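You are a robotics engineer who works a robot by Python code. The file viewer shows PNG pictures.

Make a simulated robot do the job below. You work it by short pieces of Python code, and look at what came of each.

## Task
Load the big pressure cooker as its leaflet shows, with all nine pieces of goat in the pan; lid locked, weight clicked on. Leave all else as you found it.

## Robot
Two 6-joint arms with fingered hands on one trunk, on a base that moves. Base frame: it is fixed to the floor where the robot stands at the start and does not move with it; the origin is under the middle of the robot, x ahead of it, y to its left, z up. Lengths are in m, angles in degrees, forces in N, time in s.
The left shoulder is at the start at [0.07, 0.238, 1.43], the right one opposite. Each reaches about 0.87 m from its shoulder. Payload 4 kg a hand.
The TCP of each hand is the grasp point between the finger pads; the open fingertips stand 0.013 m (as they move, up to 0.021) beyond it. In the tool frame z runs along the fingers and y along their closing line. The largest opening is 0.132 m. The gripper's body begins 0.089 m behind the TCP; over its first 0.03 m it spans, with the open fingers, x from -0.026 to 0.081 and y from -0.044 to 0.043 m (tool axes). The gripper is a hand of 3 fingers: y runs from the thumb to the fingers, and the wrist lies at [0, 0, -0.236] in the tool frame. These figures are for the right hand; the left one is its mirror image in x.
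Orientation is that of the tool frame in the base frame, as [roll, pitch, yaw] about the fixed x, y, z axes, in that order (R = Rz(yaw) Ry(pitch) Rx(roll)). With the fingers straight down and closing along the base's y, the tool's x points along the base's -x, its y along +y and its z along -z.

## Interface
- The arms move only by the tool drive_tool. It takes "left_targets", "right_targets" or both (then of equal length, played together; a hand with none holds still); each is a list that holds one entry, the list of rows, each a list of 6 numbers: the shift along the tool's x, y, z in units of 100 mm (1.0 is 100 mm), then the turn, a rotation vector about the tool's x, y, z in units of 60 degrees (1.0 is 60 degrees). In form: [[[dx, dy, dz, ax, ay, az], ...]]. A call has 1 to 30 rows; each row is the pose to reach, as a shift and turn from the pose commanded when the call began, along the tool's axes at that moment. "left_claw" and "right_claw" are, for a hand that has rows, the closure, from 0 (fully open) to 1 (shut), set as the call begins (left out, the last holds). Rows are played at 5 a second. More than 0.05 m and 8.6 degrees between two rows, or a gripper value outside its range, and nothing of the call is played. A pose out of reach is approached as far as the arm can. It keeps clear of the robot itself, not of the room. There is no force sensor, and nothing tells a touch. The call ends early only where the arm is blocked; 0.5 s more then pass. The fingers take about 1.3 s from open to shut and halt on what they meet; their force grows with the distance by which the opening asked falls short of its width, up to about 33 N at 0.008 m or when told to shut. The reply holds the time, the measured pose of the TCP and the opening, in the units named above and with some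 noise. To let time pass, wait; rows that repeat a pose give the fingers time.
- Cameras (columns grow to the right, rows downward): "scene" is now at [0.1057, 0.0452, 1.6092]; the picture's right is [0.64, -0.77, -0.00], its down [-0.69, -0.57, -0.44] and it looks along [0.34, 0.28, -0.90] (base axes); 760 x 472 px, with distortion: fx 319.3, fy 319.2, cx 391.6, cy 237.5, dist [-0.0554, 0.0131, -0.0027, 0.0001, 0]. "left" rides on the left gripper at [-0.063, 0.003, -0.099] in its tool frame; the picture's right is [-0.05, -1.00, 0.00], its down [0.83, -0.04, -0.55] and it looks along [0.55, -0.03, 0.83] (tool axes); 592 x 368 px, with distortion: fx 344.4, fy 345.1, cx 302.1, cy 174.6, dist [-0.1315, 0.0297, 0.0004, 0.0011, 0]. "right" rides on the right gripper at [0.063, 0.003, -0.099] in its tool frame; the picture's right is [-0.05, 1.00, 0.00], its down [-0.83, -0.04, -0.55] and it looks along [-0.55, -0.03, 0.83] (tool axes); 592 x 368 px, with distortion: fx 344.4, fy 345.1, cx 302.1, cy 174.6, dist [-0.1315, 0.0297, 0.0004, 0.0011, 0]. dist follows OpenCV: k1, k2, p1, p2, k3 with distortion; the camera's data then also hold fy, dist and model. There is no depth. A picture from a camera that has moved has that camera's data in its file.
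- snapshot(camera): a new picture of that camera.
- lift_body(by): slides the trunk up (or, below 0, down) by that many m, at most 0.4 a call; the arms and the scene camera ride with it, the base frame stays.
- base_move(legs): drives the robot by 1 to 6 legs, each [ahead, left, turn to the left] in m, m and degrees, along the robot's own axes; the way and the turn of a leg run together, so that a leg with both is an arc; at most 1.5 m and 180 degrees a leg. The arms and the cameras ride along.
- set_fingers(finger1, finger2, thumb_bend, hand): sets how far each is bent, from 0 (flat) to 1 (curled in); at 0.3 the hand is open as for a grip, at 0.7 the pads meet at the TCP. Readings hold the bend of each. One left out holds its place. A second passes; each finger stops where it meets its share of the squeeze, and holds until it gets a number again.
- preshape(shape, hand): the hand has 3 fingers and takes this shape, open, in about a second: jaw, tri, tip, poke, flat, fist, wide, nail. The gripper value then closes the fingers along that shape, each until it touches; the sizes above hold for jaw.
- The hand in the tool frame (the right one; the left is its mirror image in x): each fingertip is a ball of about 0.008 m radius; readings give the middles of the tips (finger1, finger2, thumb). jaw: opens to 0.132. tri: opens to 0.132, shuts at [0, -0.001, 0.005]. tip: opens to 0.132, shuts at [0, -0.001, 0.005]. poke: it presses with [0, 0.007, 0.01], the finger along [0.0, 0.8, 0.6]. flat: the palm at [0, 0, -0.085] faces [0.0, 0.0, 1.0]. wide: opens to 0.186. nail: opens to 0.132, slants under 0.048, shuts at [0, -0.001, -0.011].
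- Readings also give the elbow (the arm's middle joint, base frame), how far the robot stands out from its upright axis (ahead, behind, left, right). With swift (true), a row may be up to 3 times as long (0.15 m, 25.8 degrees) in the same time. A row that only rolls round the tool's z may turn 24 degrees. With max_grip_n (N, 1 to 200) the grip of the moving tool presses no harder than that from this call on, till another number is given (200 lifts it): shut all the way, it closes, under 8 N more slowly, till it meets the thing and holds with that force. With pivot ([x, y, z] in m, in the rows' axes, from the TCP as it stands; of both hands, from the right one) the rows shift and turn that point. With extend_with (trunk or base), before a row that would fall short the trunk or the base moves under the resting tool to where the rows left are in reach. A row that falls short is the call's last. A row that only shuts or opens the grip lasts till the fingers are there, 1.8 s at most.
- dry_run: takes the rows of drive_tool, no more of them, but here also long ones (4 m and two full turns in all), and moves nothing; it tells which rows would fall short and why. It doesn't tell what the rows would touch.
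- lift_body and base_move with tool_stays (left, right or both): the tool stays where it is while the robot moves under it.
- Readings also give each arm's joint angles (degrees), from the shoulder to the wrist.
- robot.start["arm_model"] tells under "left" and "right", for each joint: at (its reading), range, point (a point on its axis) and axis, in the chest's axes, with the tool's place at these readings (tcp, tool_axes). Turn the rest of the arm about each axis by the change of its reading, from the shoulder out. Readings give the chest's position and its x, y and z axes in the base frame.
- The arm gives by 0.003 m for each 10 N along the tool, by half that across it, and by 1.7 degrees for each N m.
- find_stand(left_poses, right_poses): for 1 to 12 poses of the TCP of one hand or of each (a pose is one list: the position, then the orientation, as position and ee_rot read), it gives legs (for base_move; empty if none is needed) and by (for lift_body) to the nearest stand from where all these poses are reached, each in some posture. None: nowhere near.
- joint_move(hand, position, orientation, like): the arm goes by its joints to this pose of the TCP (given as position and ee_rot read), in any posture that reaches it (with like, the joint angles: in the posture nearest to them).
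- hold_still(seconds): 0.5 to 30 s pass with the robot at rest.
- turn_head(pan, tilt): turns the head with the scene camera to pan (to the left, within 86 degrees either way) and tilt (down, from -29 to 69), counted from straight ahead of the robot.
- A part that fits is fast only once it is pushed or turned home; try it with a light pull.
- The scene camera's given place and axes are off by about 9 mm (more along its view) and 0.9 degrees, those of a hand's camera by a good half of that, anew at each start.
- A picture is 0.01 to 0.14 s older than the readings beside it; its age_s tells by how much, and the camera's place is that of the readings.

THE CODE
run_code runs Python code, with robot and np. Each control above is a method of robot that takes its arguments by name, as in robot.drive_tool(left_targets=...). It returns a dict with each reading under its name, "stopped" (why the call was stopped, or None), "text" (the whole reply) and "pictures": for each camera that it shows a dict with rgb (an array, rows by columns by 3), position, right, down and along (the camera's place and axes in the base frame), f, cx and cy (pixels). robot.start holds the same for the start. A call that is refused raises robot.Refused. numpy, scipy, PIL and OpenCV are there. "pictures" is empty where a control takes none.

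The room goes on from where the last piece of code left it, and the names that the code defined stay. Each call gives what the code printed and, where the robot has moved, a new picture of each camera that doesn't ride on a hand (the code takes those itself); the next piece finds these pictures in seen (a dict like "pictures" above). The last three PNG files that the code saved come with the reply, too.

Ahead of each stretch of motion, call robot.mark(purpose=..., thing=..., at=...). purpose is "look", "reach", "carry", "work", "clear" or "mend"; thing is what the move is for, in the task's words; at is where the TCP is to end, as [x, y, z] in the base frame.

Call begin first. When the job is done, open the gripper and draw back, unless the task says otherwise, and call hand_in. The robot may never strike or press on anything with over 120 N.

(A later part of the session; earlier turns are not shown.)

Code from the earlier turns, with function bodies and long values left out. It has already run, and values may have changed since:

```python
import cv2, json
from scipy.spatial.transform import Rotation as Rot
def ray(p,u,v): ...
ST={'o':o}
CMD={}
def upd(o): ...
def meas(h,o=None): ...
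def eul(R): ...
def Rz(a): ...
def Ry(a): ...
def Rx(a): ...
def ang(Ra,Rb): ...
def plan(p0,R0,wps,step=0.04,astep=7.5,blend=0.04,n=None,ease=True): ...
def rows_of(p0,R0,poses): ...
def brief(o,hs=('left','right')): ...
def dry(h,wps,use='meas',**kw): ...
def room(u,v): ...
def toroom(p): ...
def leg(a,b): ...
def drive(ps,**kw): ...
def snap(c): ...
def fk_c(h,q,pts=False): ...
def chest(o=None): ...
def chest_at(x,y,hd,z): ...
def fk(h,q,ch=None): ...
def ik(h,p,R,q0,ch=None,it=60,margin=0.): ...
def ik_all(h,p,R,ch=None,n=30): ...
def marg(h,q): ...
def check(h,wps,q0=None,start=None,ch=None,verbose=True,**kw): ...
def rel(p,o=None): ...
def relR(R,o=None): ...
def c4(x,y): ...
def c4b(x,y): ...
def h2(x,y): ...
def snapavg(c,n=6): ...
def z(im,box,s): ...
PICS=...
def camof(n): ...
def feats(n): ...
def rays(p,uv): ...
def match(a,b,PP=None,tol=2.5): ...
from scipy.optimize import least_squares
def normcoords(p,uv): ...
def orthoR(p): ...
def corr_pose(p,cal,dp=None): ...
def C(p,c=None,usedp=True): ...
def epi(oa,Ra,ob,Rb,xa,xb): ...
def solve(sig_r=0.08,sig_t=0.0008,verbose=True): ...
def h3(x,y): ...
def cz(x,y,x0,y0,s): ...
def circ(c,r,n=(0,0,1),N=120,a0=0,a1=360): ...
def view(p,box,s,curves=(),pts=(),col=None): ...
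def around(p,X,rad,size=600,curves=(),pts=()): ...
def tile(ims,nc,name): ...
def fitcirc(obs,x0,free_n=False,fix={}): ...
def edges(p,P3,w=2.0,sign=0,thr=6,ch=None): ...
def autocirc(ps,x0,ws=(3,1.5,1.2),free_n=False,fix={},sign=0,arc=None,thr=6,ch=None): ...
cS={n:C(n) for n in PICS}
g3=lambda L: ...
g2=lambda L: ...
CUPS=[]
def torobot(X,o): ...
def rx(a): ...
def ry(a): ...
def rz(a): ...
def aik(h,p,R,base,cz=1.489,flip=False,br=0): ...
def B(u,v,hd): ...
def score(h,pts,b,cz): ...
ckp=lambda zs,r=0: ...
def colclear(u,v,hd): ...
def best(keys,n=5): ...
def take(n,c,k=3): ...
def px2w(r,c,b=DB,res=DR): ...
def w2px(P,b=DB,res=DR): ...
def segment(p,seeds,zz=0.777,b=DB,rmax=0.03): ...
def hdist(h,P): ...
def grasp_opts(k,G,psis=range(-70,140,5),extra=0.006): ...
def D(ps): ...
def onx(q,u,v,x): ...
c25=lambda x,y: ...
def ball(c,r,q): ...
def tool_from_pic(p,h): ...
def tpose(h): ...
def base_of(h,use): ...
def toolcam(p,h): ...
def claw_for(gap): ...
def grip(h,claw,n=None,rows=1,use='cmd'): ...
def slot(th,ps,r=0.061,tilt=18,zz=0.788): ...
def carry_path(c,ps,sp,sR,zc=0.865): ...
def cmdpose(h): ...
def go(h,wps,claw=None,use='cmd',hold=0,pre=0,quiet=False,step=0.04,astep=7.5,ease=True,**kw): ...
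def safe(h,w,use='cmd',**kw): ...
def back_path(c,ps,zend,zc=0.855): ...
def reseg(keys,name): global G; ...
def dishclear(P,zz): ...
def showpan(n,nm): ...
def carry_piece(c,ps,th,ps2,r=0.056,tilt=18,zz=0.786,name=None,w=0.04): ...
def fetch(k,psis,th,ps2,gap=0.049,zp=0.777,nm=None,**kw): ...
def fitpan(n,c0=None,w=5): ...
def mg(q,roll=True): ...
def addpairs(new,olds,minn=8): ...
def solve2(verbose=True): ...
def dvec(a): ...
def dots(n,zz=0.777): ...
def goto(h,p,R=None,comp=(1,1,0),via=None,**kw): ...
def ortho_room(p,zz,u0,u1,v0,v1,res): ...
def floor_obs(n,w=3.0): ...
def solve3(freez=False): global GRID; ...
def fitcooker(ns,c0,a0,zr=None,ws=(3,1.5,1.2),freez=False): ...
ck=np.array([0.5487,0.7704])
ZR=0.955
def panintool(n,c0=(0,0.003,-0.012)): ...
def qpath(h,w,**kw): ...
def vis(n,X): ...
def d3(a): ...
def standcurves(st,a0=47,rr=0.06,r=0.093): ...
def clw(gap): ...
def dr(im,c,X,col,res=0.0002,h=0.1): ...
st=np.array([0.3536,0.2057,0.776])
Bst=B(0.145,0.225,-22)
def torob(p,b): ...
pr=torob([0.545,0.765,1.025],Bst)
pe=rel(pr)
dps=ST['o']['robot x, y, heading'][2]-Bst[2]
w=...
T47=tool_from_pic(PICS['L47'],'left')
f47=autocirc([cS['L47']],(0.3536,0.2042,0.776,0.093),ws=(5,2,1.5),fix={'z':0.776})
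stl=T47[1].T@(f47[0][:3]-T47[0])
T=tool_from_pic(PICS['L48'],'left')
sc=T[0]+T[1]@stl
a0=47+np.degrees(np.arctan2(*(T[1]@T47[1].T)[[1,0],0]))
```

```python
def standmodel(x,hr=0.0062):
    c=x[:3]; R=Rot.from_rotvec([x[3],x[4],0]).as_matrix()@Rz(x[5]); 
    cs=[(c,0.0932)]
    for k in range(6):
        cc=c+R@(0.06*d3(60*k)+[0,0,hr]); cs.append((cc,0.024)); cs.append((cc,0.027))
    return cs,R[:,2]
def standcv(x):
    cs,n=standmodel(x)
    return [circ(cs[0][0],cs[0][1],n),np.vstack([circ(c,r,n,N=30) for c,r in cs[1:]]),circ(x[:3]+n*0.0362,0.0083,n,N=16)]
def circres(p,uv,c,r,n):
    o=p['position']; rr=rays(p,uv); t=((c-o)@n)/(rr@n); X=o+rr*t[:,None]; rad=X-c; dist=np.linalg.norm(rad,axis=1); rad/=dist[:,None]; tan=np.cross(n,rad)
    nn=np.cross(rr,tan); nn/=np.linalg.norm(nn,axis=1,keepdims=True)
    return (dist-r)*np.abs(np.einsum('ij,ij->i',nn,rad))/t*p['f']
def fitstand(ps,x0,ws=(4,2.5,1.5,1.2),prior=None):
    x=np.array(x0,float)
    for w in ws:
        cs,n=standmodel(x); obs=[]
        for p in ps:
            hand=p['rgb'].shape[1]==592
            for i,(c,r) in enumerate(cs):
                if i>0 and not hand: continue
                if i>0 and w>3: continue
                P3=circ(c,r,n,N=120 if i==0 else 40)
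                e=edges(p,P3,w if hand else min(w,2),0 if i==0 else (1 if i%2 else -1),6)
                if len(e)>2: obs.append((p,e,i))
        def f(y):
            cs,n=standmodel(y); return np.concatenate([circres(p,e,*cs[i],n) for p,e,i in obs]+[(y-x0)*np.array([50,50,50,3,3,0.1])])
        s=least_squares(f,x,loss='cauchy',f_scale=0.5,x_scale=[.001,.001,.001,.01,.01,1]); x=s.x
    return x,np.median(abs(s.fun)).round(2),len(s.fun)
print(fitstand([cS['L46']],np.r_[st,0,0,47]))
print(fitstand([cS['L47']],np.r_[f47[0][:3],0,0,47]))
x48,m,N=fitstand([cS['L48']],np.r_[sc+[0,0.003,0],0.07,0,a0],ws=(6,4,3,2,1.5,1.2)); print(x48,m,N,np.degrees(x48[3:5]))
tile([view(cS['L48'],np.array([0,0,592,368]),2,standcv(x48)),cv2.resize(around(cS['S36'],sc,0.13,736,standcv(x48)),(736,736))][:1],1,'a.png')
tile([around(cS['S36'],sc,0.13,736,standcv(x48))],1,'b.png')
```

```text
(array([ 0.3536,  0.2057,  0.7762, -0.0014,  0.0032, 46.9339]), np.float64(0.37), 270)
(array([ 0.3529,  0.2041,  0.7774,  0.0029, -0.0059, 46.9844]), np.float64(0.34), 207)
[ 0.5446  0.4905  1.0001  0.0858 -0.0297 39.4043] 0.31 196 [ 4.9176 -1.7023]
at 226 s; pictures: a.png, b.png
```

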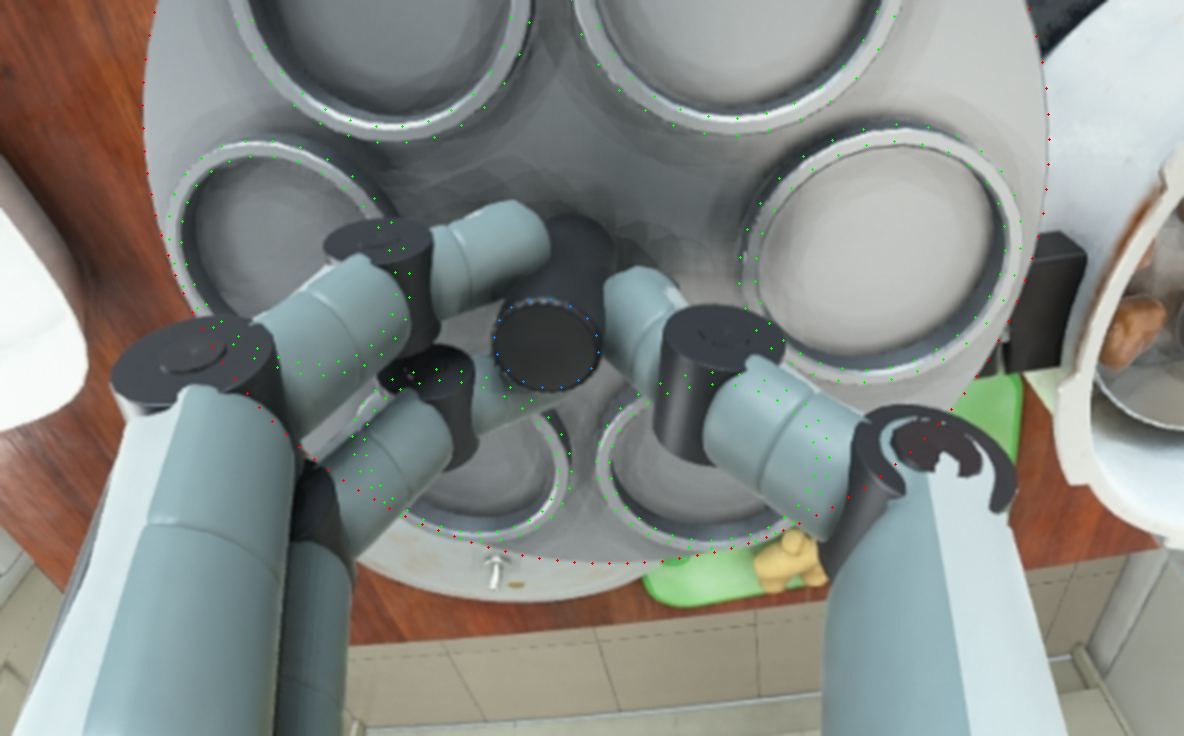

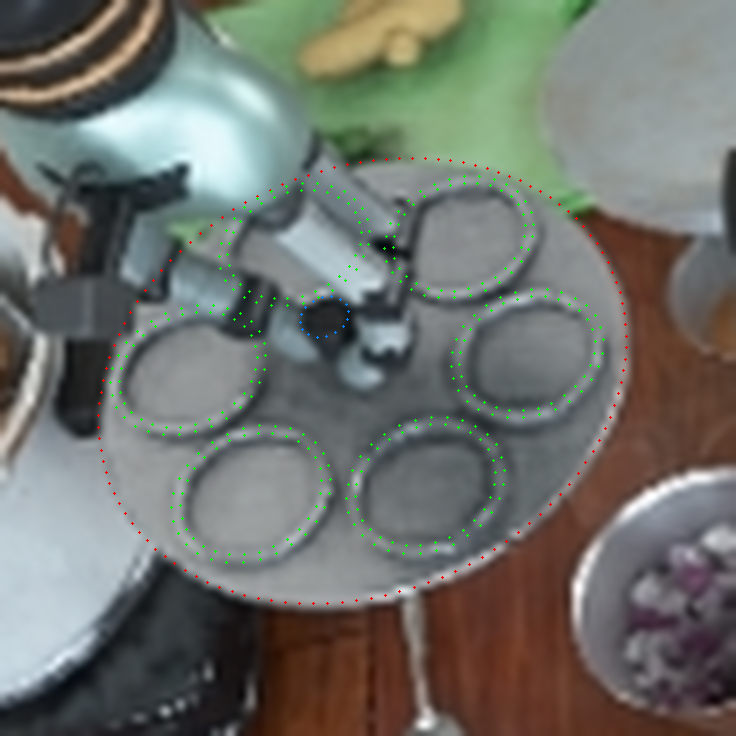

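```python
T48=tool_from_pic(PICS['L48'],'left')
def x2T(x): return x[:3].copy(),Rot.from_rotvec([x[3],x[4],0]).as_matrix()@Rz(x[5])
def T2x(c,R):
    n=R[:,2]; ax=np.cross([0,0,1],n); s=np.linalg.norm(ax); rv=ax/max(s,1e-9)*np.arcsin(s); Y=Rot.from_rotvec(rv).as_matrix().T@R
    return np.r_[c,rv[:2],np.degrees(np.arctan2(Y[1,0],Y[0,0]))]
c,R=x2T(x48); SL=(T48[1].T@(c-T48[0]),T48[1].T@R)
o=drive([Bst])
take('L49','left'); take('S37','scene')
T=tool_from_pic(PICS['L49'],'left')
x49,m,N=fitstand([cS['L49']],T2x(T[0]+T[1]@SL[0],T[1]@SL[1]),ws=(3,2,1.5,1.2)); print(x49,m,N,np.degrees(x49[3:5]))
cv=[circ([*ck[:2],ZR],0.110),circ([0.5484,0.7742,0.911],0.0915)]
tile([view(cS['L49'],np.array([0,0,592,368]),2,standcv(x49)+cv)],1,'a.png')
tile([around(cS['S37'],[*ck[:2],ZR],0.16,800,standcv(x49)+cv),around(cS['S37'],[*ck[:2],ZR],0.16,800)],2,'b.png')
```

```text
legs [[0.019, 0.223, 5.9]]
t 228.8 stopped None base [0.0711, 0.2524, -5.2] chestz 1.4754
  left [0.5458, 0.7625, 1.0255] [179.8, 0.1, 10.1] gap 0.0088 q [3.2, 53.4, 0.0, 83.5, 53.3, -89.1, -79.9]
  right [0.5963, -0.0345, 1.0864] [180.0, 3.0, 174.8] gap 0.1322 q [27.0, 0.9, 0.0, 90.7, 1.2, -114.7, -89.8]
[ 0.545   0.7587  0.999   0.0796 -0.0162 44.8628] 0.28 217 [ 4.5602 -0.9281]
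at 229 s; pictures: scene, a.png, b.png
```

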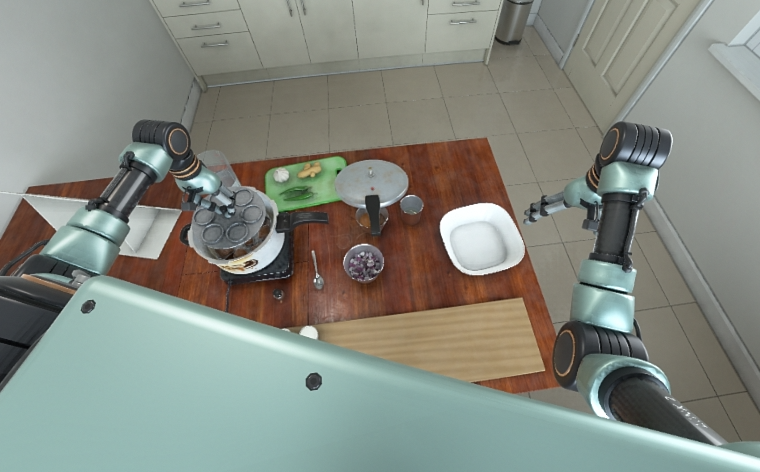

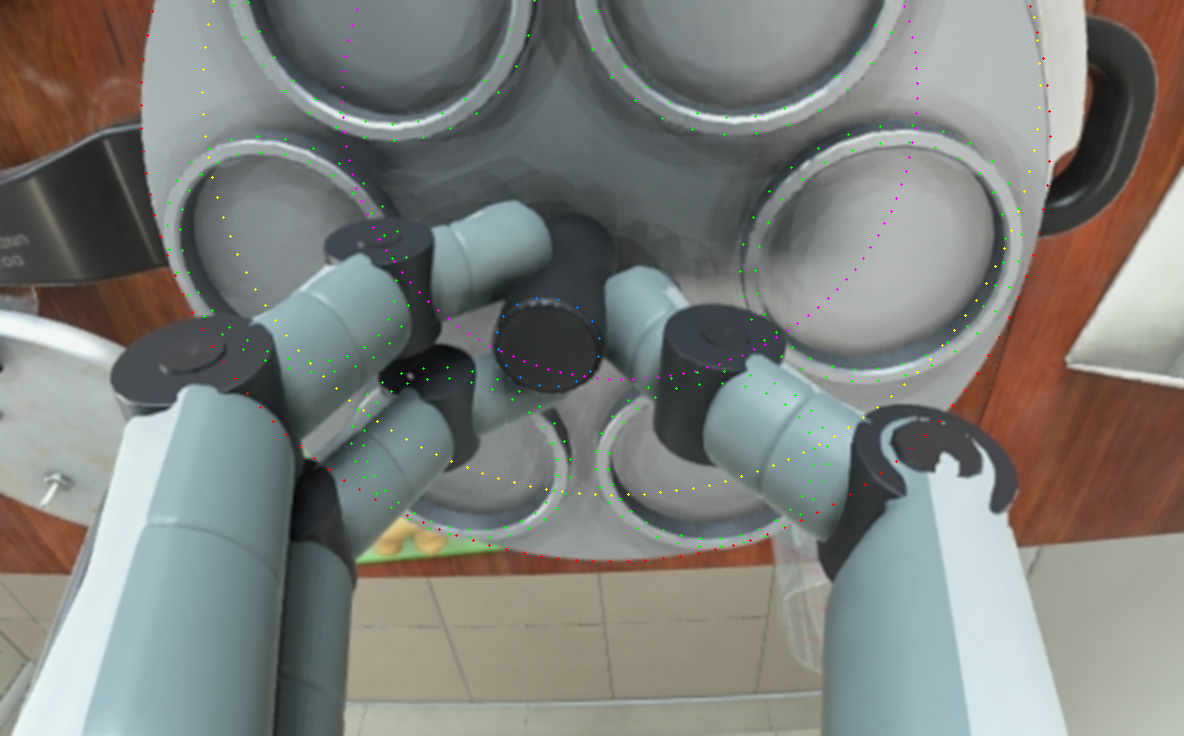

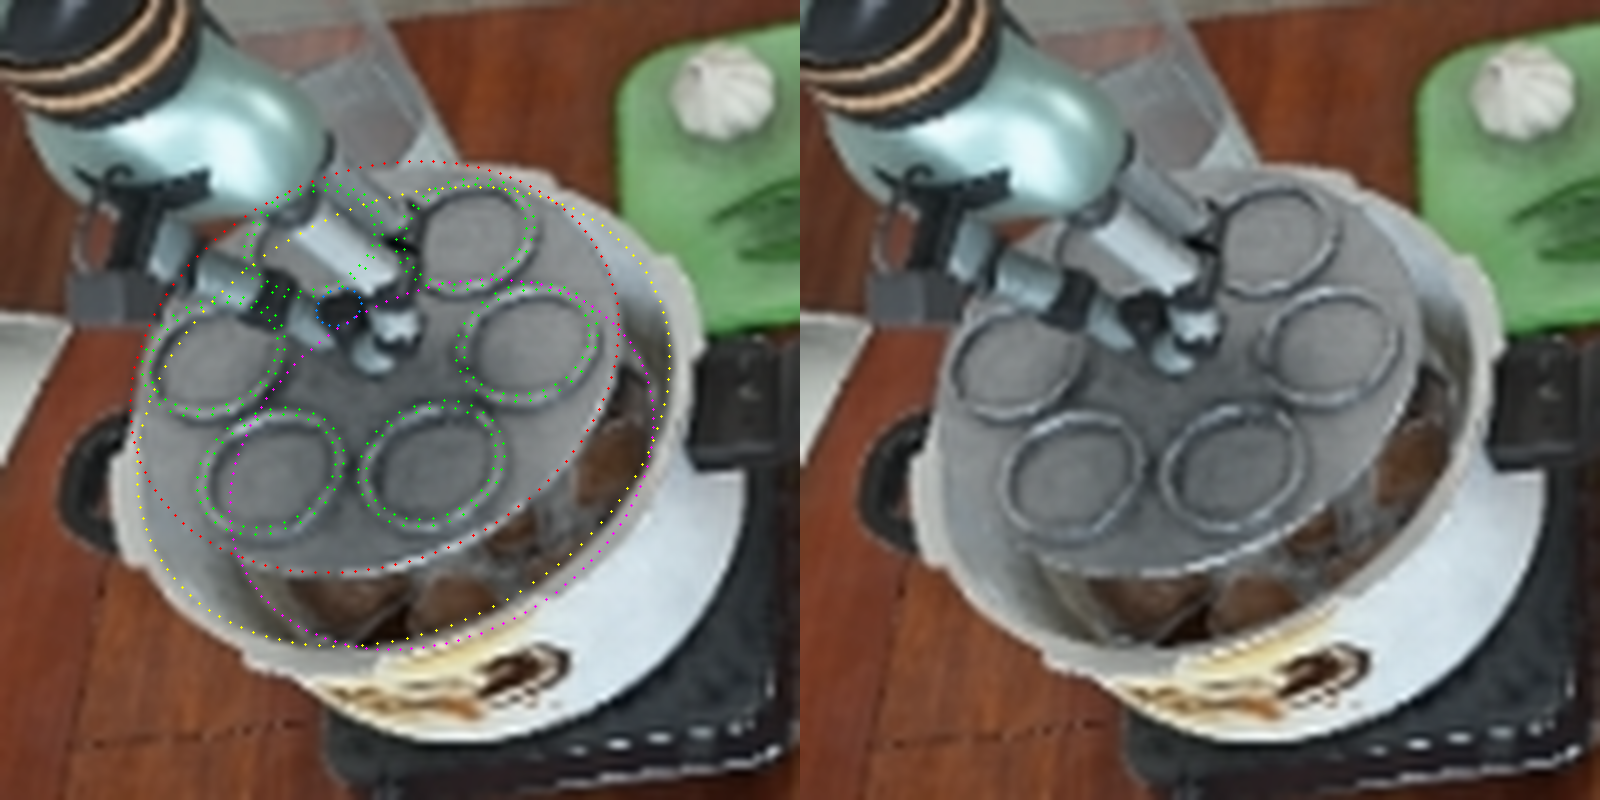

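```python
c,R=x2T(x49); SL=(T[1].T@(c-T[0]),T[1].T@R)
def tcp_for(c,R,L): Rt=R@L[1].T; return np.array(c)-Rt@L[0],Rt
pn=np.array([0.5484,0.7742])
w=[(*tcp_for([0.5478,0.772,0.98],Rz(47),SL),0.015),(*tcp_for([*pn,0.94],Rz(47),SL),0.015)]
print(w[-1][0]); qpath('left',w)
if safe('left',w):
    go('left',w)
    take('L50','left'); take('S38','scene')
    T=tool_from_pic(PICS['L50'],'left')
    x50,m,N=fitstand([cS['L50']],T2x(T[0]+T[1]@SL[0],T[1]@SL[1]),ws=(3,2,1.5,1.2)); print(x50,m,N,np.degrees(x50[3:5]))
    print(fitcooker(['L50'],ck[:2],4.7),fitcooker(['S38'],ck[:2],4.7))
    cv=[circ([*ck[:2],ZR],0.110),circ([0.5484,0.7742,0.911],0.0915)]
    tile([view(cS['L50'],np.array([0,0,592,368]),2,standcv(x50)+cv)],1,'a.png')
    tile([around(cS['S38'],[*ck[:2],ZR],0.16,800,standcv(x50)+cv),around(cS['S38'],[*ck[:2],ZR],0.16,800)],2,'b.png')
```

```text
[0.5496 0.779  0.9661]
n 6 qmin [  5.  46.   0.  64.  49. -89. -92.] qmax [ 11.  52.   0.  80.  53. -85. -82.] jump 5.5
rows 6 worst 0.0000 margin 26.1 maxjump 5.5 q_end [ 11.  46.   0.  65.  50. -85. -91.]
left t 230.4 at [0.551  0.7784 0.9656] err mm [ 1.4 -0.6 -0.4] rot err [-0.02  0.19  0.06] gap 0.0088 q [10.1, 46.5, 0.0, 65.4, 50.4, -84.7, -90.7] chest 1.4748
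[ 0.55    0.7738  0.9395 -0.0015 -0.0007 47.0044] 0.34 214 [-0.0852 -0.0427]
(array([0.5495, 0.7718, 0.955 , 0.1215, 0.1157]), 0.11, 47) (array([0.5472, 0.7682, 0.955 , 0.1226, 0.1168]), 0.11, 94)
at 230 s; pictures: scene, a.png, b.png
```

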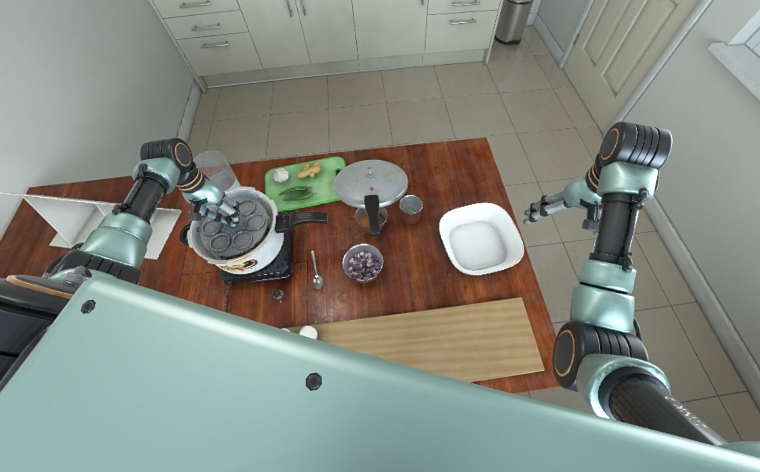

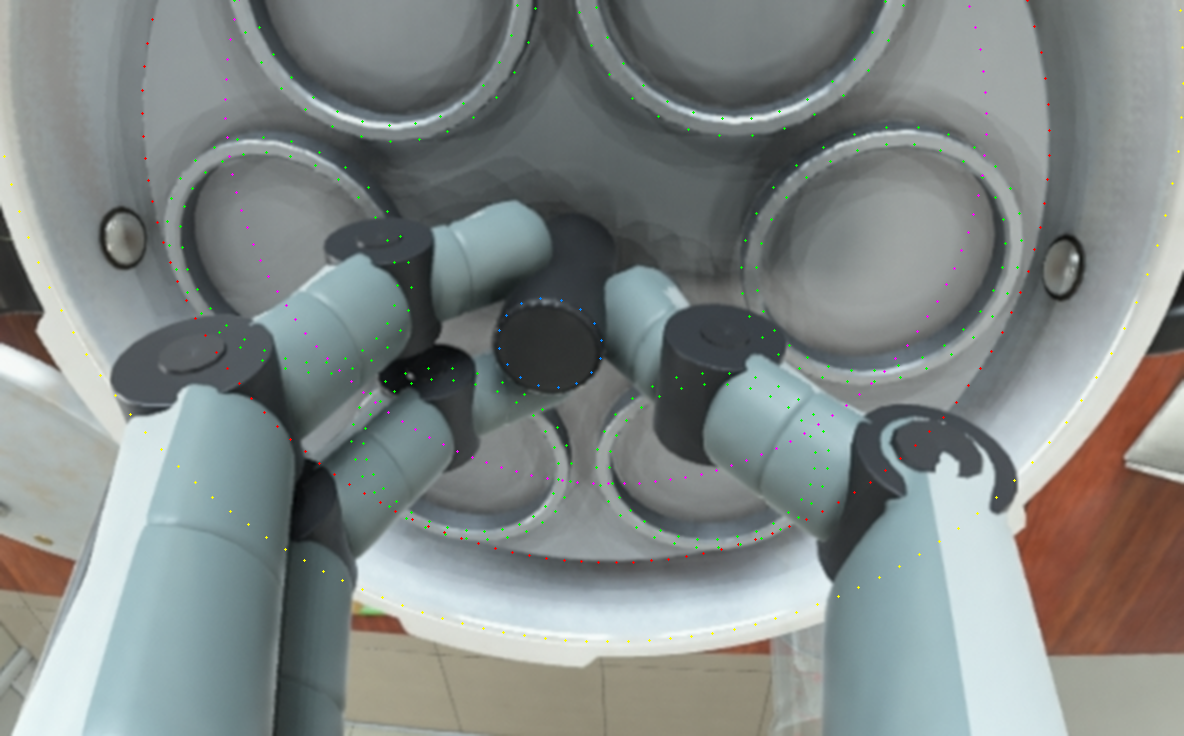

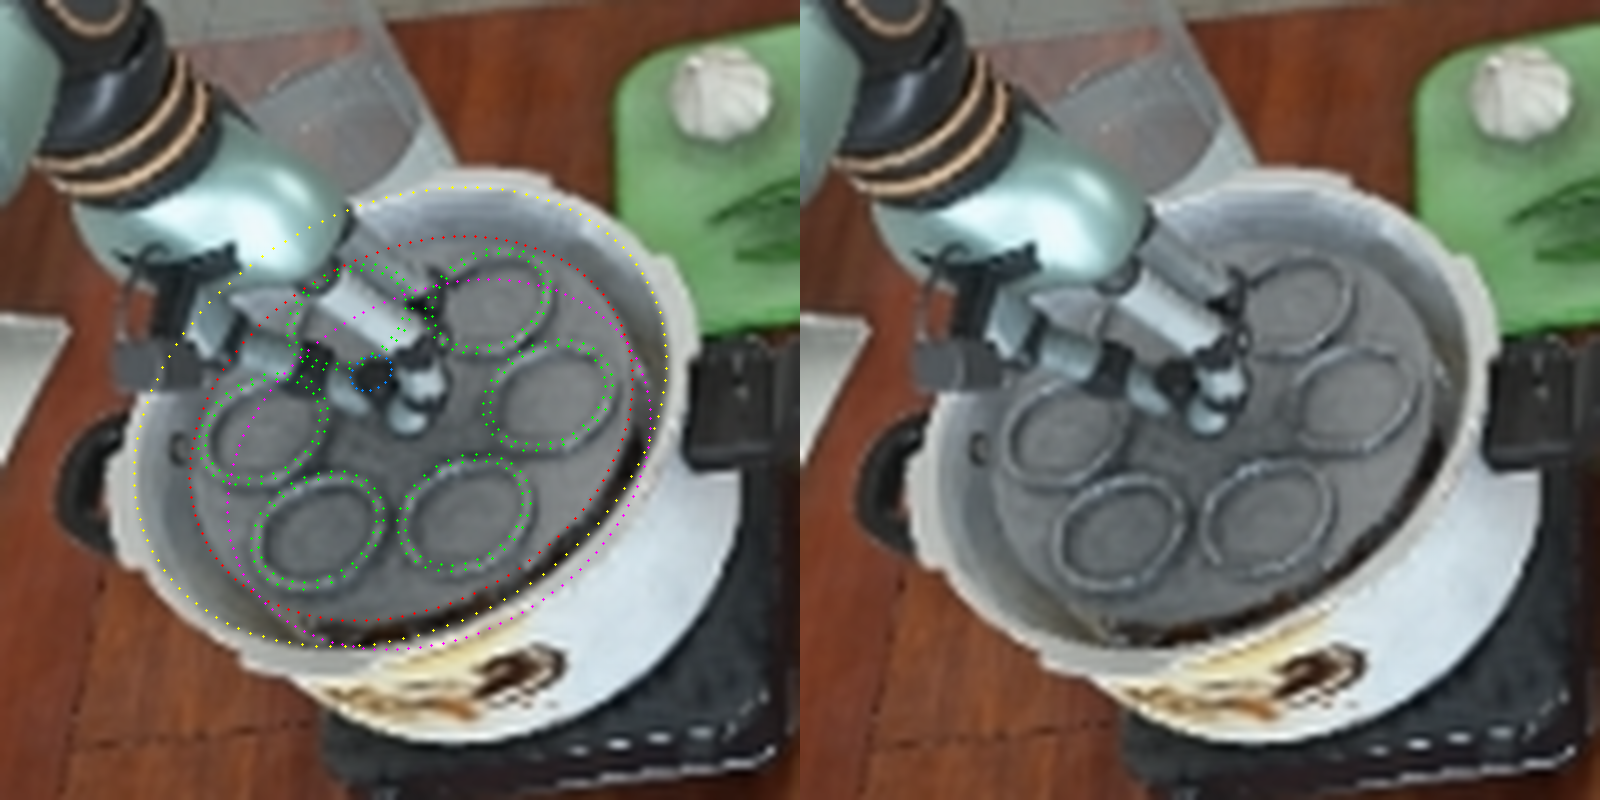

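```python
p0,R0=CMD['left']
w=[(p0+[-0.001,0.0016,-0.012],R0,0.01),(p0+[-0.001,0.0016,-0.0265],R0,0.006)]
go('left',w)
take('L51','left'); take('S39','scene')
T=tool_from_pic(PICS['L51'],'left')
xp=T2x(T[0]+T[1]@SL[0],T[1]@SL[1]); print('pred',xp)
x51,m,N=fitstand([cS['L51']],xp,ws=(3,2,1.5,1.2)); print(x51,m,N,np.degrees(x51[3:5]))
print(fitcooker(['L51'],ck[:2],4.7))
cv=[circ([*ck[:2],ZR],0.110),circ([0.5484,0.7742,0.911],0.0915)]
tile([view(cS['L51'],np.array([0,0,592,368]),2,standcv(x51)+cv)],1,'a.png')
tile([around(cS['S39'],[*ck[:2],ZR],0.16,800,standcv(x51)+cv),around(cS['S39'],[*ck[:2],ZR],0.16,800)],2,'b.png')
```

```text
left t 232.2 at [0.5499 0.7795 0.9397] err mm [ 1.4 -1.2  0.1] rot err [0.02 0.16 0.03] gap 0.0095 q [12.0, 43.7, 0.0, 59.6, 47.6, -81.7, -94.1] chest 1.4748
pred [ 0.5487  0.7746  0.9136  0.0003  0.0027 47.0311]
[ 0.549   0.7748  0.9136 -0.0033 -0.0032 46.8979] 0.33 215 [-0.1914 -0.1856]
(array([0.5489, 0.7711, 0.955 , 0.1217, 0.1157]), 0.06, 20)
at 232 s; pictures: scene, a.png, b.png
```

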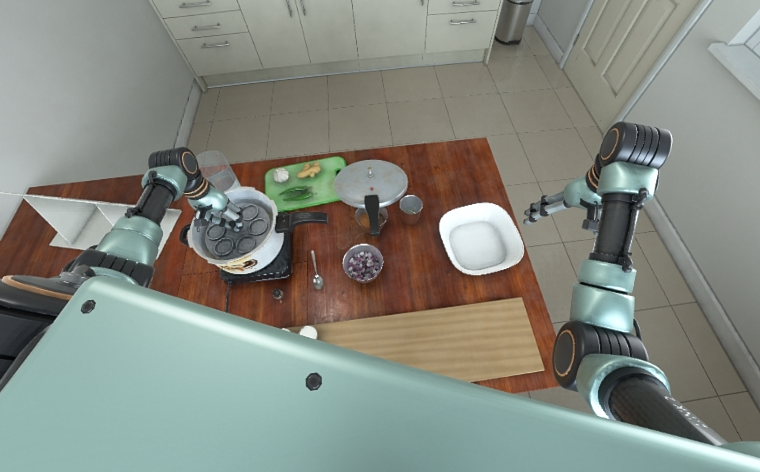

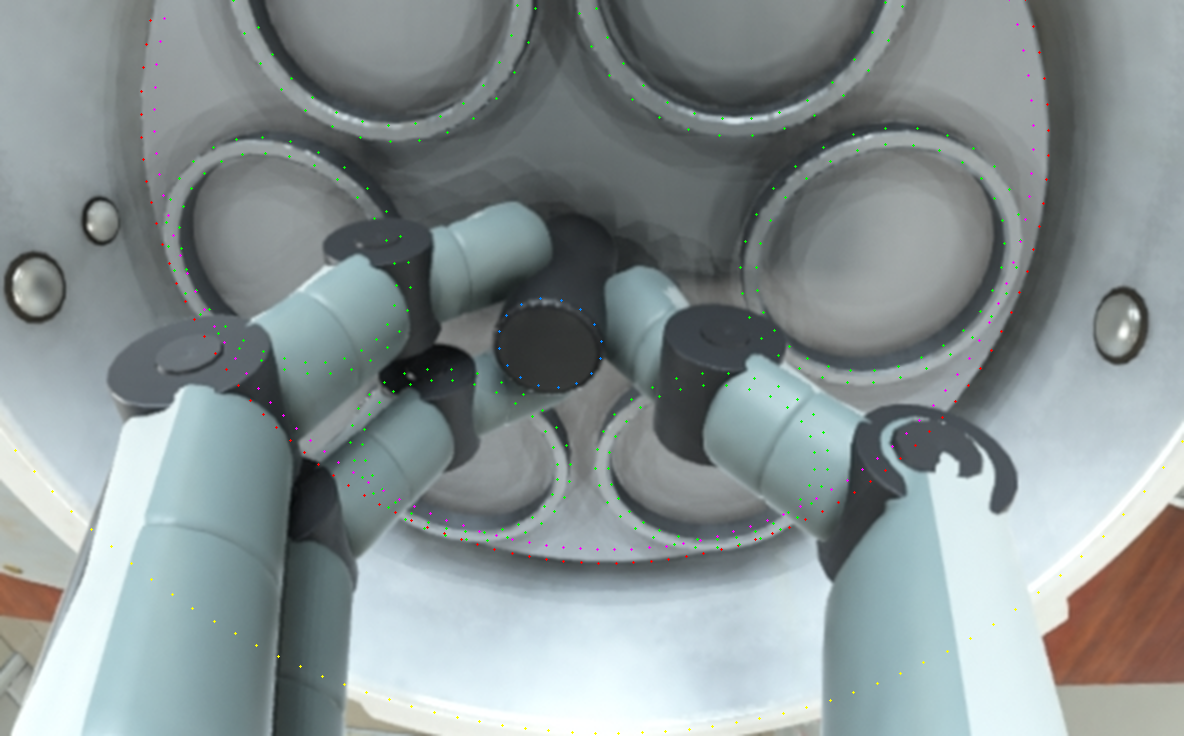

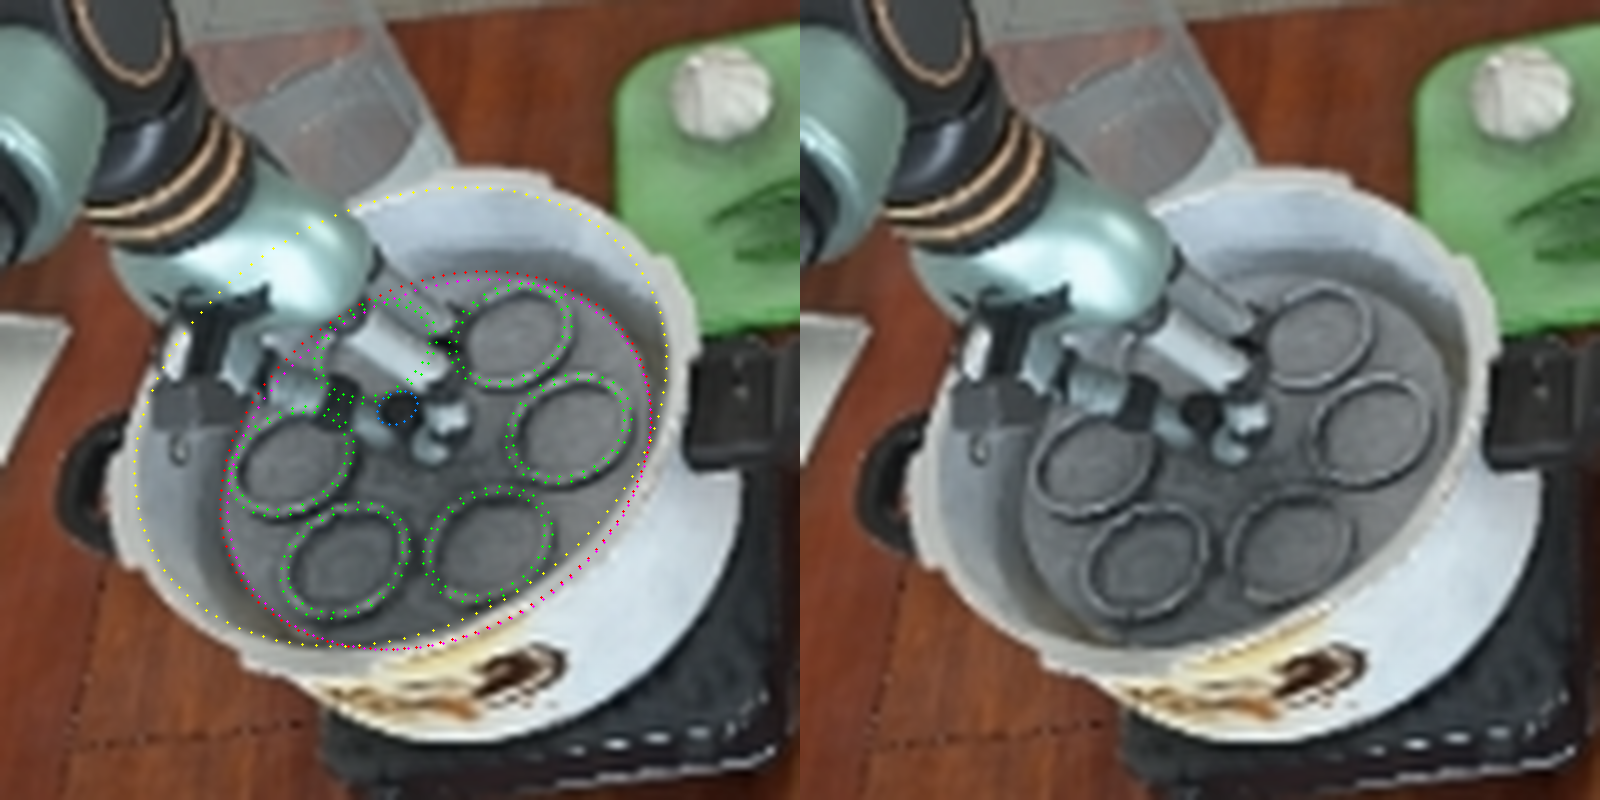

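```python
robot.mark(purpose="clear",thing="cup stand",at=[0.535,0.76,1.0])
p0,R0=CMD['left']
w=[(p0+[0,0,0.025],R0,0.02),([0.535,0.765,1.0],D(192),0.03)]
if safe('left',w):
    go('left',w,claw=clw(0.062),pre=2)
    take('L52','left'); take('S40','scene')
    x52,m,N=fitstand([cS['L52']],x51,ws=(3,2,1.5,1.2)); print(x52,m,N,np.degrees(x52[3:5]))
    print(fitcooker(['L52'],ck[:2],4.7))
    tile([view(cS['L52'],np.array([0,0,592,368]),2,standcv(x52)+cv[:1])],1,'a.png')
    tile([around(cS['S40'],[*ck[:2],ZR],0.16,800,standcv(x52)+cv[:1]),around(cS['S40'],[*ck[:2],ZR],0.16,800)],2,'b.png')
```

```text
rows 5 worst 0.0001 margin 28.9 maxjump 7.2 q_end [  2.  52.   0.  81.  52. -86. -80.]
left t 235.7 at [0.5366 0.7658 1.0001] err mm [1.6 0.8 0.1] rot err [0.03 0.28 0.1 ] gap 0.0618 q [1.5, 51.9, 0.0, 81.0, 52.0, -86.0, -79.7] chest 1.4758
[ 0.5486  0.7754  0.9136  0.0026 -0.0022 46.7754] 0.35 342 [ 0.1463 -0.1263]
(array([0.5497, 0.7721, 0.955 , 0.1225, 0.1167]), 0.09, 77)
at 236 s; pictures: scene, a.png, b.png
```

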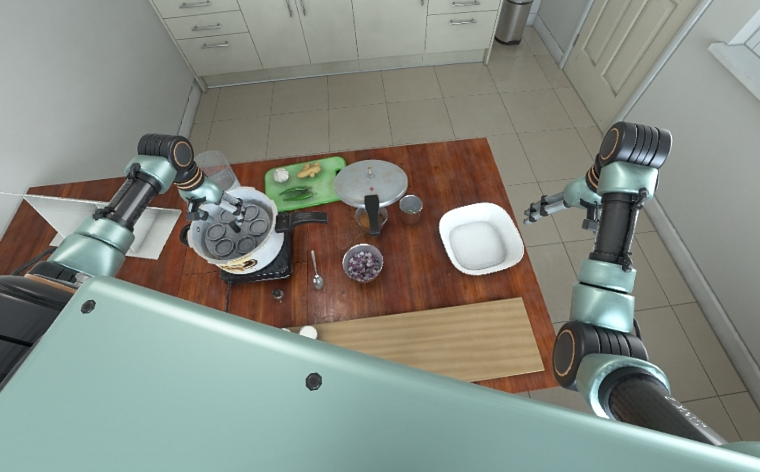

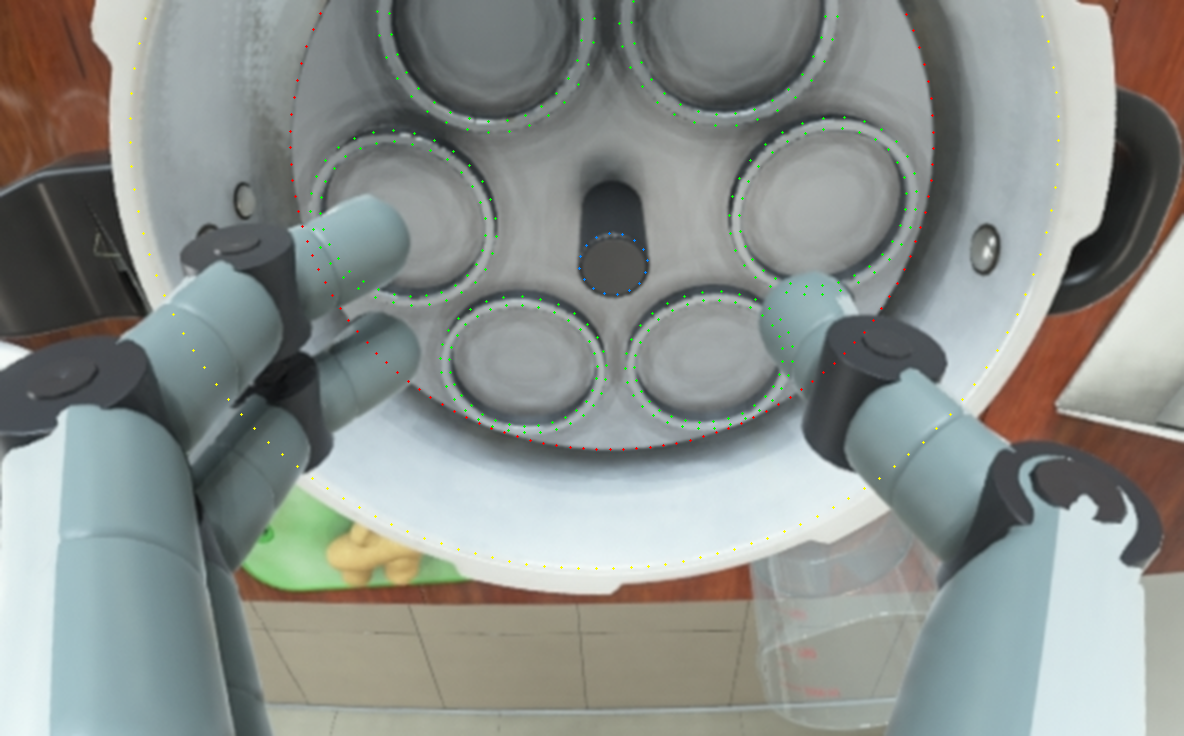

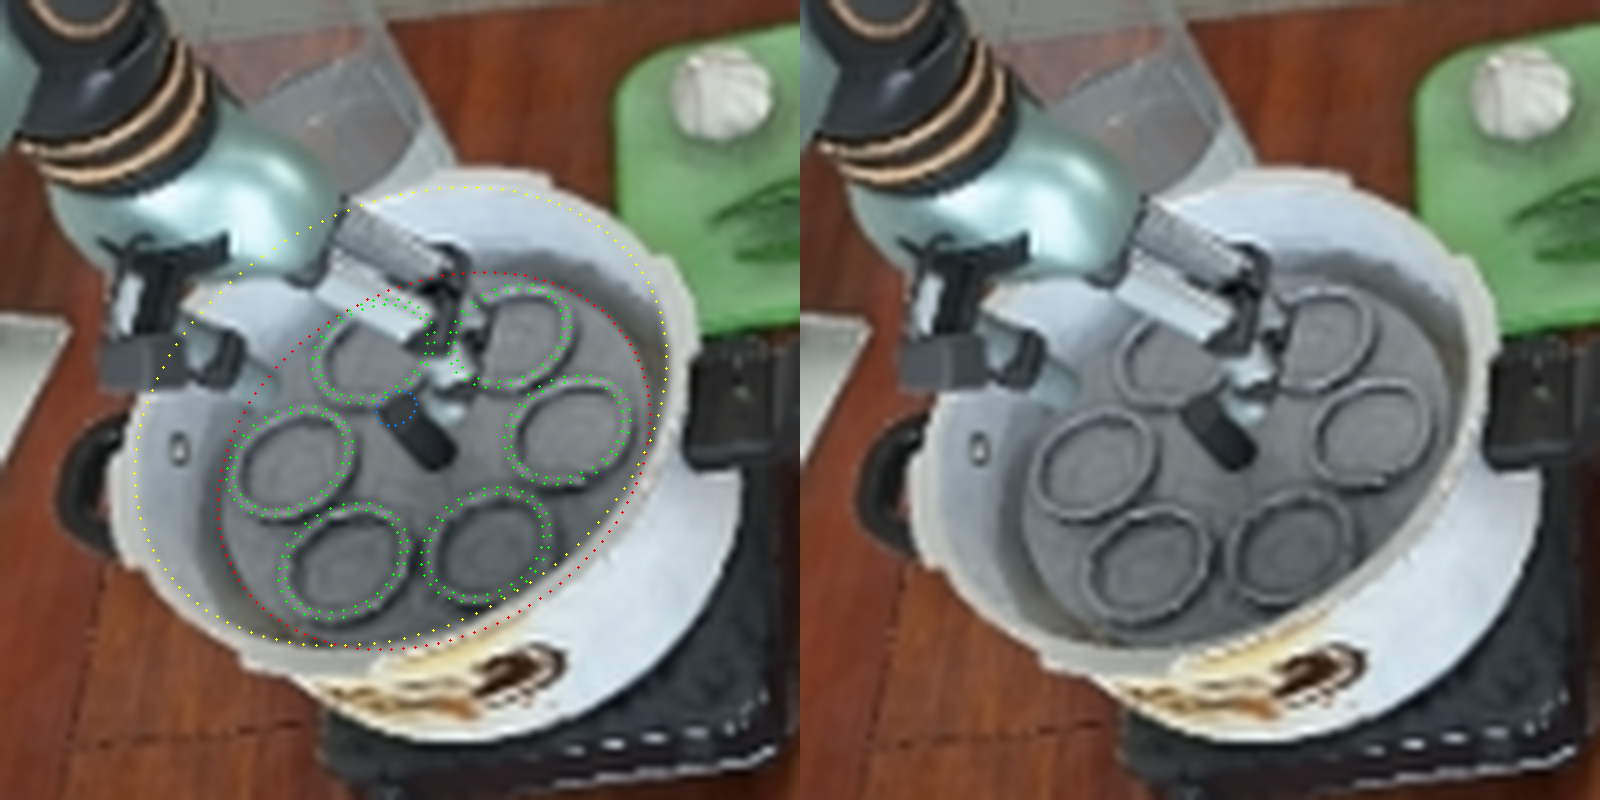

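```python
STD=x52.copy(); ck=np.array([0.5493,0.7716])
def toolpt(n,u,v,x):
    p=cS[n]; T=tool_from_pic(PICS[n],'left'); o_,r=ray(p,u,v); o_=T[1].T@(o_-T[0]); r=T[1].T@r; return (o_+r*(x-o_[0])/r[0]).round(4)
obsJ={'L52':(0.0618,(237,243),(65,378),(885,343),(1078,485),(285,372)),
      'L46':(0.0506,(268,243),(87,374),(860,341),(1062,478),(310,372)),
      'L49':(0.0088,(380,238),(192,356),(725,333),(932,445),(425,368))}
for n,(g,fd,fp,td,tp,f2d) in obsJ.items():
    print(n,g,'fDIP',toolpt(n,fd[0]/2,fd[1]/2,-0.0215),'fPIP',toolpt(n,fp[0]/2,fp[1]/2,-0.0225),'tDIP',toolpt(n,td[0]/2,td[1]/2,-0.0105),'tPIP',toolpt(n,tp[0]/2,tp[1]/2,-0.0115),'f2DIP',toolpt(n,f2d[0]/2,f2d[1]/2,0.0025))
print(toolpt('L52',181/2,255/2,-0.0215),toolpt('L52',293/2,235/2,-0.0215))
print(toolpt('L52',826/2,335/2,-0.0105),toolpt('L52',946/2,360/2,-0.0105))
print(CUPS)
b=ST['o']['robot x, y, heading']
for c in CUPS:
    print(np.round(c[:2],4),torob([*c[:2],0],b).round(3),[aik('left',[c[0],c[1],zz],D(190),b,1.4758).round(0).tolist() for zz in (0.797,0.86)])
```

```text
L52 0.0618 fDIP [-0.0215  0.0483 -0.0163] fPIP [-0.0225  0.0518 -0.0492] tDIP [-0.0105 -0.0448 -0.0177] tPIP [-0.0115 -0.0582 -0.0476] f2DIP [ 0.0025  0.0473 -0.0137]
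L46 0.0506 fDIP [-0.0215  0.0438 -0.016 ] fPIP [-0.0225  0.0499 -0.0483] tDIP [-0.0105 -0.041  -0.0175] tPIP [-0.0115 -0.0568 -0.0465] f2DIP [ 0.0025  0.0432 -0.0134]
L49 0.0088 fDIP [-0.0215  0.0286 -0.0134] fPIP [-0.0225  0.0402 -0.0444] tDIP [-0.0105 -0.0209 -0.017 ] tPIP [-0.0115 -0.0424 -0.0411] f2DIP [ 0.0025  0.0249 -0.011 ]
[-0.0215  0.0545 -0.0203] [-0.0215  0.0413 -0.0133]
[-0.0105 -0.0362 -0.0163] [-0.0105 -0.0529 -0.0215]
[array([0.3232, 0.5294, 0.7934, 0.0249]), array([0.3016, 0.5954, 0.7935, 0.0259]), array([0.2569, 0.5097, 0.7927, 0.0255]), array([0.2447, 0.5732, 0.7926, 0.0245]), array([0.1921, 0.4897, 0.7936, 0.0255]), array([0.186 , 0.5484, 0.7934, 0.0245])]
[0.3232 0.5294] [0.226 0.299 0.   ] [[-28.0, 11.0, 0.0, 95.0, 10.0, -67.0, -74.0], [-33.0, 14.0, 0.0, 110.0, 12.0, -77.0, -70.0]]
[0.3016 0.5954] [0.198 0.363 0.   ] [[-33.0, 22.0, 0.0, 94.0, 21.0, -61.0, -73.0], [-39.0, 30.0, 0.0, 109.0, 25.0, -68.0, -65.0]]
[0.2569 0.5097] [0.162 0.273 0.   ] [[-38.0, 7.0, 0.0, 100.0, 6.0, -62.0, -73.0], [-44.0, 9.0, 0.0, 115.0, 7.0, -71.0, -71.0]]
[0.2447 0.5732] [0.144 0.335 0.   ] [[-41.0, 19.0, 0.0, 99.0, 17.0, -58.0, -71.0], [-48.0, 26.0, 0.0, 114.0, 19.0, -64.0, -64.0]]
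[0.1921 0.4897] [0.099 0.248 0.   ] [[-47.0, 2.0, 0.0, 103.0, 1.0, -56.0, -74.0], [-54.0, 3.0, 0.0, 118.0, 2.0, -64.0, -73.0]]
[0.186  0.5484] [0.088 0.305 0.   ] [[-49.0, 14.0, 0.0, 102.0, 11.0, -53.0, -71.0], [-56.0, 19.0, 0.0, 117.0, 12.0, -59.0, -65.0]]
at 236 s; pictures: none, as the robot has not moved
```

```python
def handpts(gap):
    ty=gap/2+0.0085; dy=0.0424+(gap-0.0506)*0.37; py=0.0533+(gap-0.0506)*0.2
    P=[]
    for x,s in ((-0.012,1),(0.012,1),(0,-1)):
        a=np.array([x,s*ty,0.0045]); b=np.array([x,s*dy,-0.0167]); c=np.array([x,s*py,-0.048])
        for t in np.linspace(0,1,6): P.append([*(a+(b-a)*t),0.008])
        for t in np.linspace(0.2,1,5): P.append([*(b+(c-b)*t),0.008+0.003*t])
        for dx in (-0.003,0.003): P.append([*(b+[dx,0,0]),0.0085])
    return np.array(P)
def dcyl(X,c,r,top):
    dr=np.linalg.norm(X[:,:2]-c[:2],axis=1)-r; dz=X[:,2]-top
    return np.where((dr<0)&(dz<0),np.maximum(dr,dz),np.hypot(np.maximum(dr,0),np.maximum(dz,0)))
def dwall(X):
    dr=0.110-np.linalg.norm(X[:,:2]-ck[:2],axis=1); dz=X[:,2]-ZR
    return np.where((dr<0)&(dz<0),np.maximum(dr,dz),np.hypot(np.maximum(dr,0),np.maximum(dz,0)))
RINGS=[STD[:3]+0.06*d3(STD[5]+60*k) for k in range(6)]
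def clr_place(k,psi,placed,gap=0.06,zt=0.9445):
    H=handpts(gap); R=D(psi); X=np.array([*RINGS[k][:2],zt])+(H[:,:3]-[0,0.001,0])@R.T
    d=[dwall(X),dcyl(X,STD,0.0085,0.95)]+[dcyl(X,RINGS[j],0.0255,0.9456) for j in placed]
    return (np.min(d,0)-H[:,3]).min()
def clr_pick(i,psi,left,gap=0.066):
    H=handpts(gap); R=D(psi); X=np.array([*CUPS[i][:2],0.796])+(H[:,:3]-[0,0.001,0])@R.T
    d=[dcyl(X,CUPS[j],0.0255,0.797) for j in left if j!=i]
    return (np.min(d,0)-H[:,3]).min() if d else 0.05
import itertools
PS=np.arange(120,301,10)
from functools import lru_cache
@lru_cache(None)
def bp(k,placed):
    v=[(min(clr_place(k,ps,placed),0.010)-abs(ps-200)*2e-5,ps,clr_place(k,ps,placed)) for ps in PS]; return max(v)
best=[]
for perm in itertools.permutations(range(6)):
    r=[bp(k,tuple(sorted(perm[:i]))) for i,k in enumerate(perm)]
    best.append((min(x[0] for x in r)+0.2*np.mean([x[0] for x in r]),perm,[(int(x[1]),round(x[2]*1000,1)) for x in r]))
best.sort(key=lambda b:-b[0])
for b_ in best[:8]: print(b_)
@lru_cache(None)
def bk(i,left):
    v=[(min(clr_pick(i,ps,left),0.012)-abs(ps-200)*2e-5,ps,clr_pick(i,ps,left)) for ps in PS]; return max(v)
best=[]
for perm in itertools.permutations(range(6)):
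    r=[bk(k,tuple(sorted(perm[i:]))) for i,k in enumerate(perm)]
    best.append((min(x[0] for x in r)+0.2*np.mean([x[0] for x in r]),perm,[(int(x[1]),round(x[2]*1000,1)) for x in r]))
best.sort(key=lambda b:-b[0])
for b_ in best[:8]: print(b_)
for k in range(6): print(k,RINGS[k].round(4),[aik('left',[*RINGS[k][:2],zz],D(200),b,1.4758) for zz in (0.9445,1.0)])
```

```text
(np.float64(0.0022602690328163925), (2, 1, 0, 3, 5, 4), [(180, np.float64(12.9)), (270, np.float64(10.2)), (210, np.float64(10.2)), (250, np.float64(11.6)), (150, np.float64(10.2)), (190, np.float64(0.9))])
(np.float64(0.0022602690328163925), (2, 1, 0, 5, 3, 4), [(180, np.float64(12.9)), (270, np.float64(10.2)), (210, np.float64(10.2)), (150, np.float64(10.2)), (250, np.float64(11.6)), (190, np.float64(0.9))])
(np.float64(0.0022602690328163925), (2, 1, 3, 0, 5, 4), [(180, np.float64(12.9)), (270, np.float64(10.2)), (250, np.float64(11.6)), (210, np.float64(10.2)), (150, np.float64(10.2)), (190, np.float64(0.9))])
(np.float64(0.0022602690328163925), (2, 3, 1, 0, 5, 4), [(180, np.float64(12.9)), (250, np.float64(11.6)), (270, np.float64(10.2)), (210, np.float64(10.2)), (150, np.float64(10.2)), (190, np.float64(0.9))])
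(np.float64(0.002206714798955395), (1, 2, 0, 3, 5, 4), [(270, np.float64(11.1)), (190, np.float64(8.2)), (210, np.float64(10.2)), (250, np.float64(11.6)), (150, np.float64(10.2)), (190, np.float64(0.9))])
(np.float64(0.002206714798955395), (1, 2, 0, 5, 3, 4), [(270, np.float64(11.1)), (190, np.float64(8.2)), (210, np.float64(10.2)), (150, np.float64(10.2)), (250, np.float64(11.6)), (190, np.float64(0.9))])
(np.float64(0.002206714798955395), (1, 2, 3, 0, 5, 4), [(270, np.float64(11.1)), (190, np.float64(8.2)), (250, np.float64(11.6)), (210, np.float64(10.2)), (150, np.float64(10.2)), (190, np.float64(0.9))])
(np.float64(0.0022067147989553947), (1, 0, 2, 3, 5, 4), [(270, np.float64(11.1)), (210, np.float64(10.2)), (190, np.float64(8.2)), (250, np.float64(11.6)), (150, np.float64(10.2)), (190, np.float64(0.9))])
(np.float64(0.011282702759991362), (0, 1, 3, 2, 4, 5), [(240, np.float64(11.3)), (200, np.float64(28.7)), (250, np.float64(10.1)), (200, np.float64(22.0)), (240, np.float64(14.9)), (200, 50.0)])
(np.float64(0.01126936942665803), (0, 1, 3, 2, 5, 4), [(240, np.float64(11.3)), (200, np.float64(28.7)), (250, np.float64(10.1)), (200, np.float64(22.0)), (260, np.float64(17.4)), (200, 50.0)])
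(np.float64(0.011249369426658029), (0, 1, 3, 5, 2, 4), [(240, np.float64(11.3)), (200, np.float64(28.7)), (250, np.float64(10.1)), (290, np.float64(16.4)), (200, np.float64(37.5)), (200, 50.0)])
(np.float64(0.011249369426658029), (0, 1, 3, 5, 4, 2), [(240, np.float64(11.3)), (200, np.float64(28.7)), (250, np.float64(10.1)), (290, np.float64(16.4)), (200, np.float64(33.4)), (200, 50.0)])
(np.float64(0.009053626027594373), (0, 1, 4, 5, 2, 3), [(240, np.float64(11.3)), (200, np.float64(28.7)), (230, np.float64(7.5)), (190, np.float64(18.3)), (240, np.float64(15.5)), (200, 50.0)])
(np.float64(0.009053626027594373), (0, 4, 1, 5, 2, 3), [(240, np.float64(11.3)), (230, np.float64(7.5)), (200, np.float64(28.7)), (190, np.float64(18.3)), (240, np.float64(15.5)), (200, 50.0)])
(np.float64(0.009053626027594373), (0, 4, 5, 1, 2, 3), [(240, np.float64(11.3)), (230, np.float64(7.5)), (190, np.float64(18.3)), (200, np.float64(28.7)), (240, np.float64(15.5)), (200, 50.0)])
(np.float64(0.009053626027594373), (0, 4, 5, 2, 1, 3), [(240, np.float64(11.3)), (230, np.float64(7.5)), (190, np.float64(18.3)), (240, np.float64(15.5)), (200, np.float64(29.3)), (200, 50.0)])
0 [0.5896 0.8192 0.9136] [array([ 28.4048,  39.7811,   0.    ,  39.4655,  35.1197, -77.3632,
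       -95.1909]), array([ 23.5423,  44.6262,   0.    ,  53.7739,  40.0836, -86.42  ,
       -89.371 ])]
1 [0.5312 0.8329 0.9136] [array([ 10.3592,  47.383 ,   0.    ,  56.7871,  47.721 , -77.6742,
       -89.1471]), array([  5.8373,  54.4333,   0.    ,  67.4913,  54.5759, -82.7362,
       -83.0824])]
2 [0.4901 0.7892 0.9136] [array([ -6.2551,  52.0255,   0.    ,  76.3702,  53.9348, -75.5979,
       -75.8342]), array([-11.8255,  62.5931,   0.    ,  85.2557,  63.4803, -76.1119,
       -69.1161])]
3 [0.5075 0.7317 0.9136] [array([ -3.4556,  45.3357,   0.    ,  82.4483,  45.8309, -81.3442,
       -70.2105]), array([ -6.3062,  53.925 ,   0.    ,  91.0544,  53.7636, -84.4088,
       -63.9329])]
4 [0.5659 0.718  0.9136] [array([ 10.8681,  36.7445,   0.    ,  70.98  ,  36.019 , -85.5909,
       -76.0673]), array([  9.5771,  42.0165,   0.    ,  80.2109,  41.2571, -92.3413,
       -71.3394])]
5 [0.607  0.7617 0.9136] [array([ 25.3699,  35.4375,   0.    ,  49.6696,  31.8935, -81.4412,
       -87.0859]), array([ 22.6932,  39.6798,   0.    ,  61.5378,  35.9932, -90.1102,
       -82.5123])]
at 236 s; pictures: none, as the robot has not moved
```

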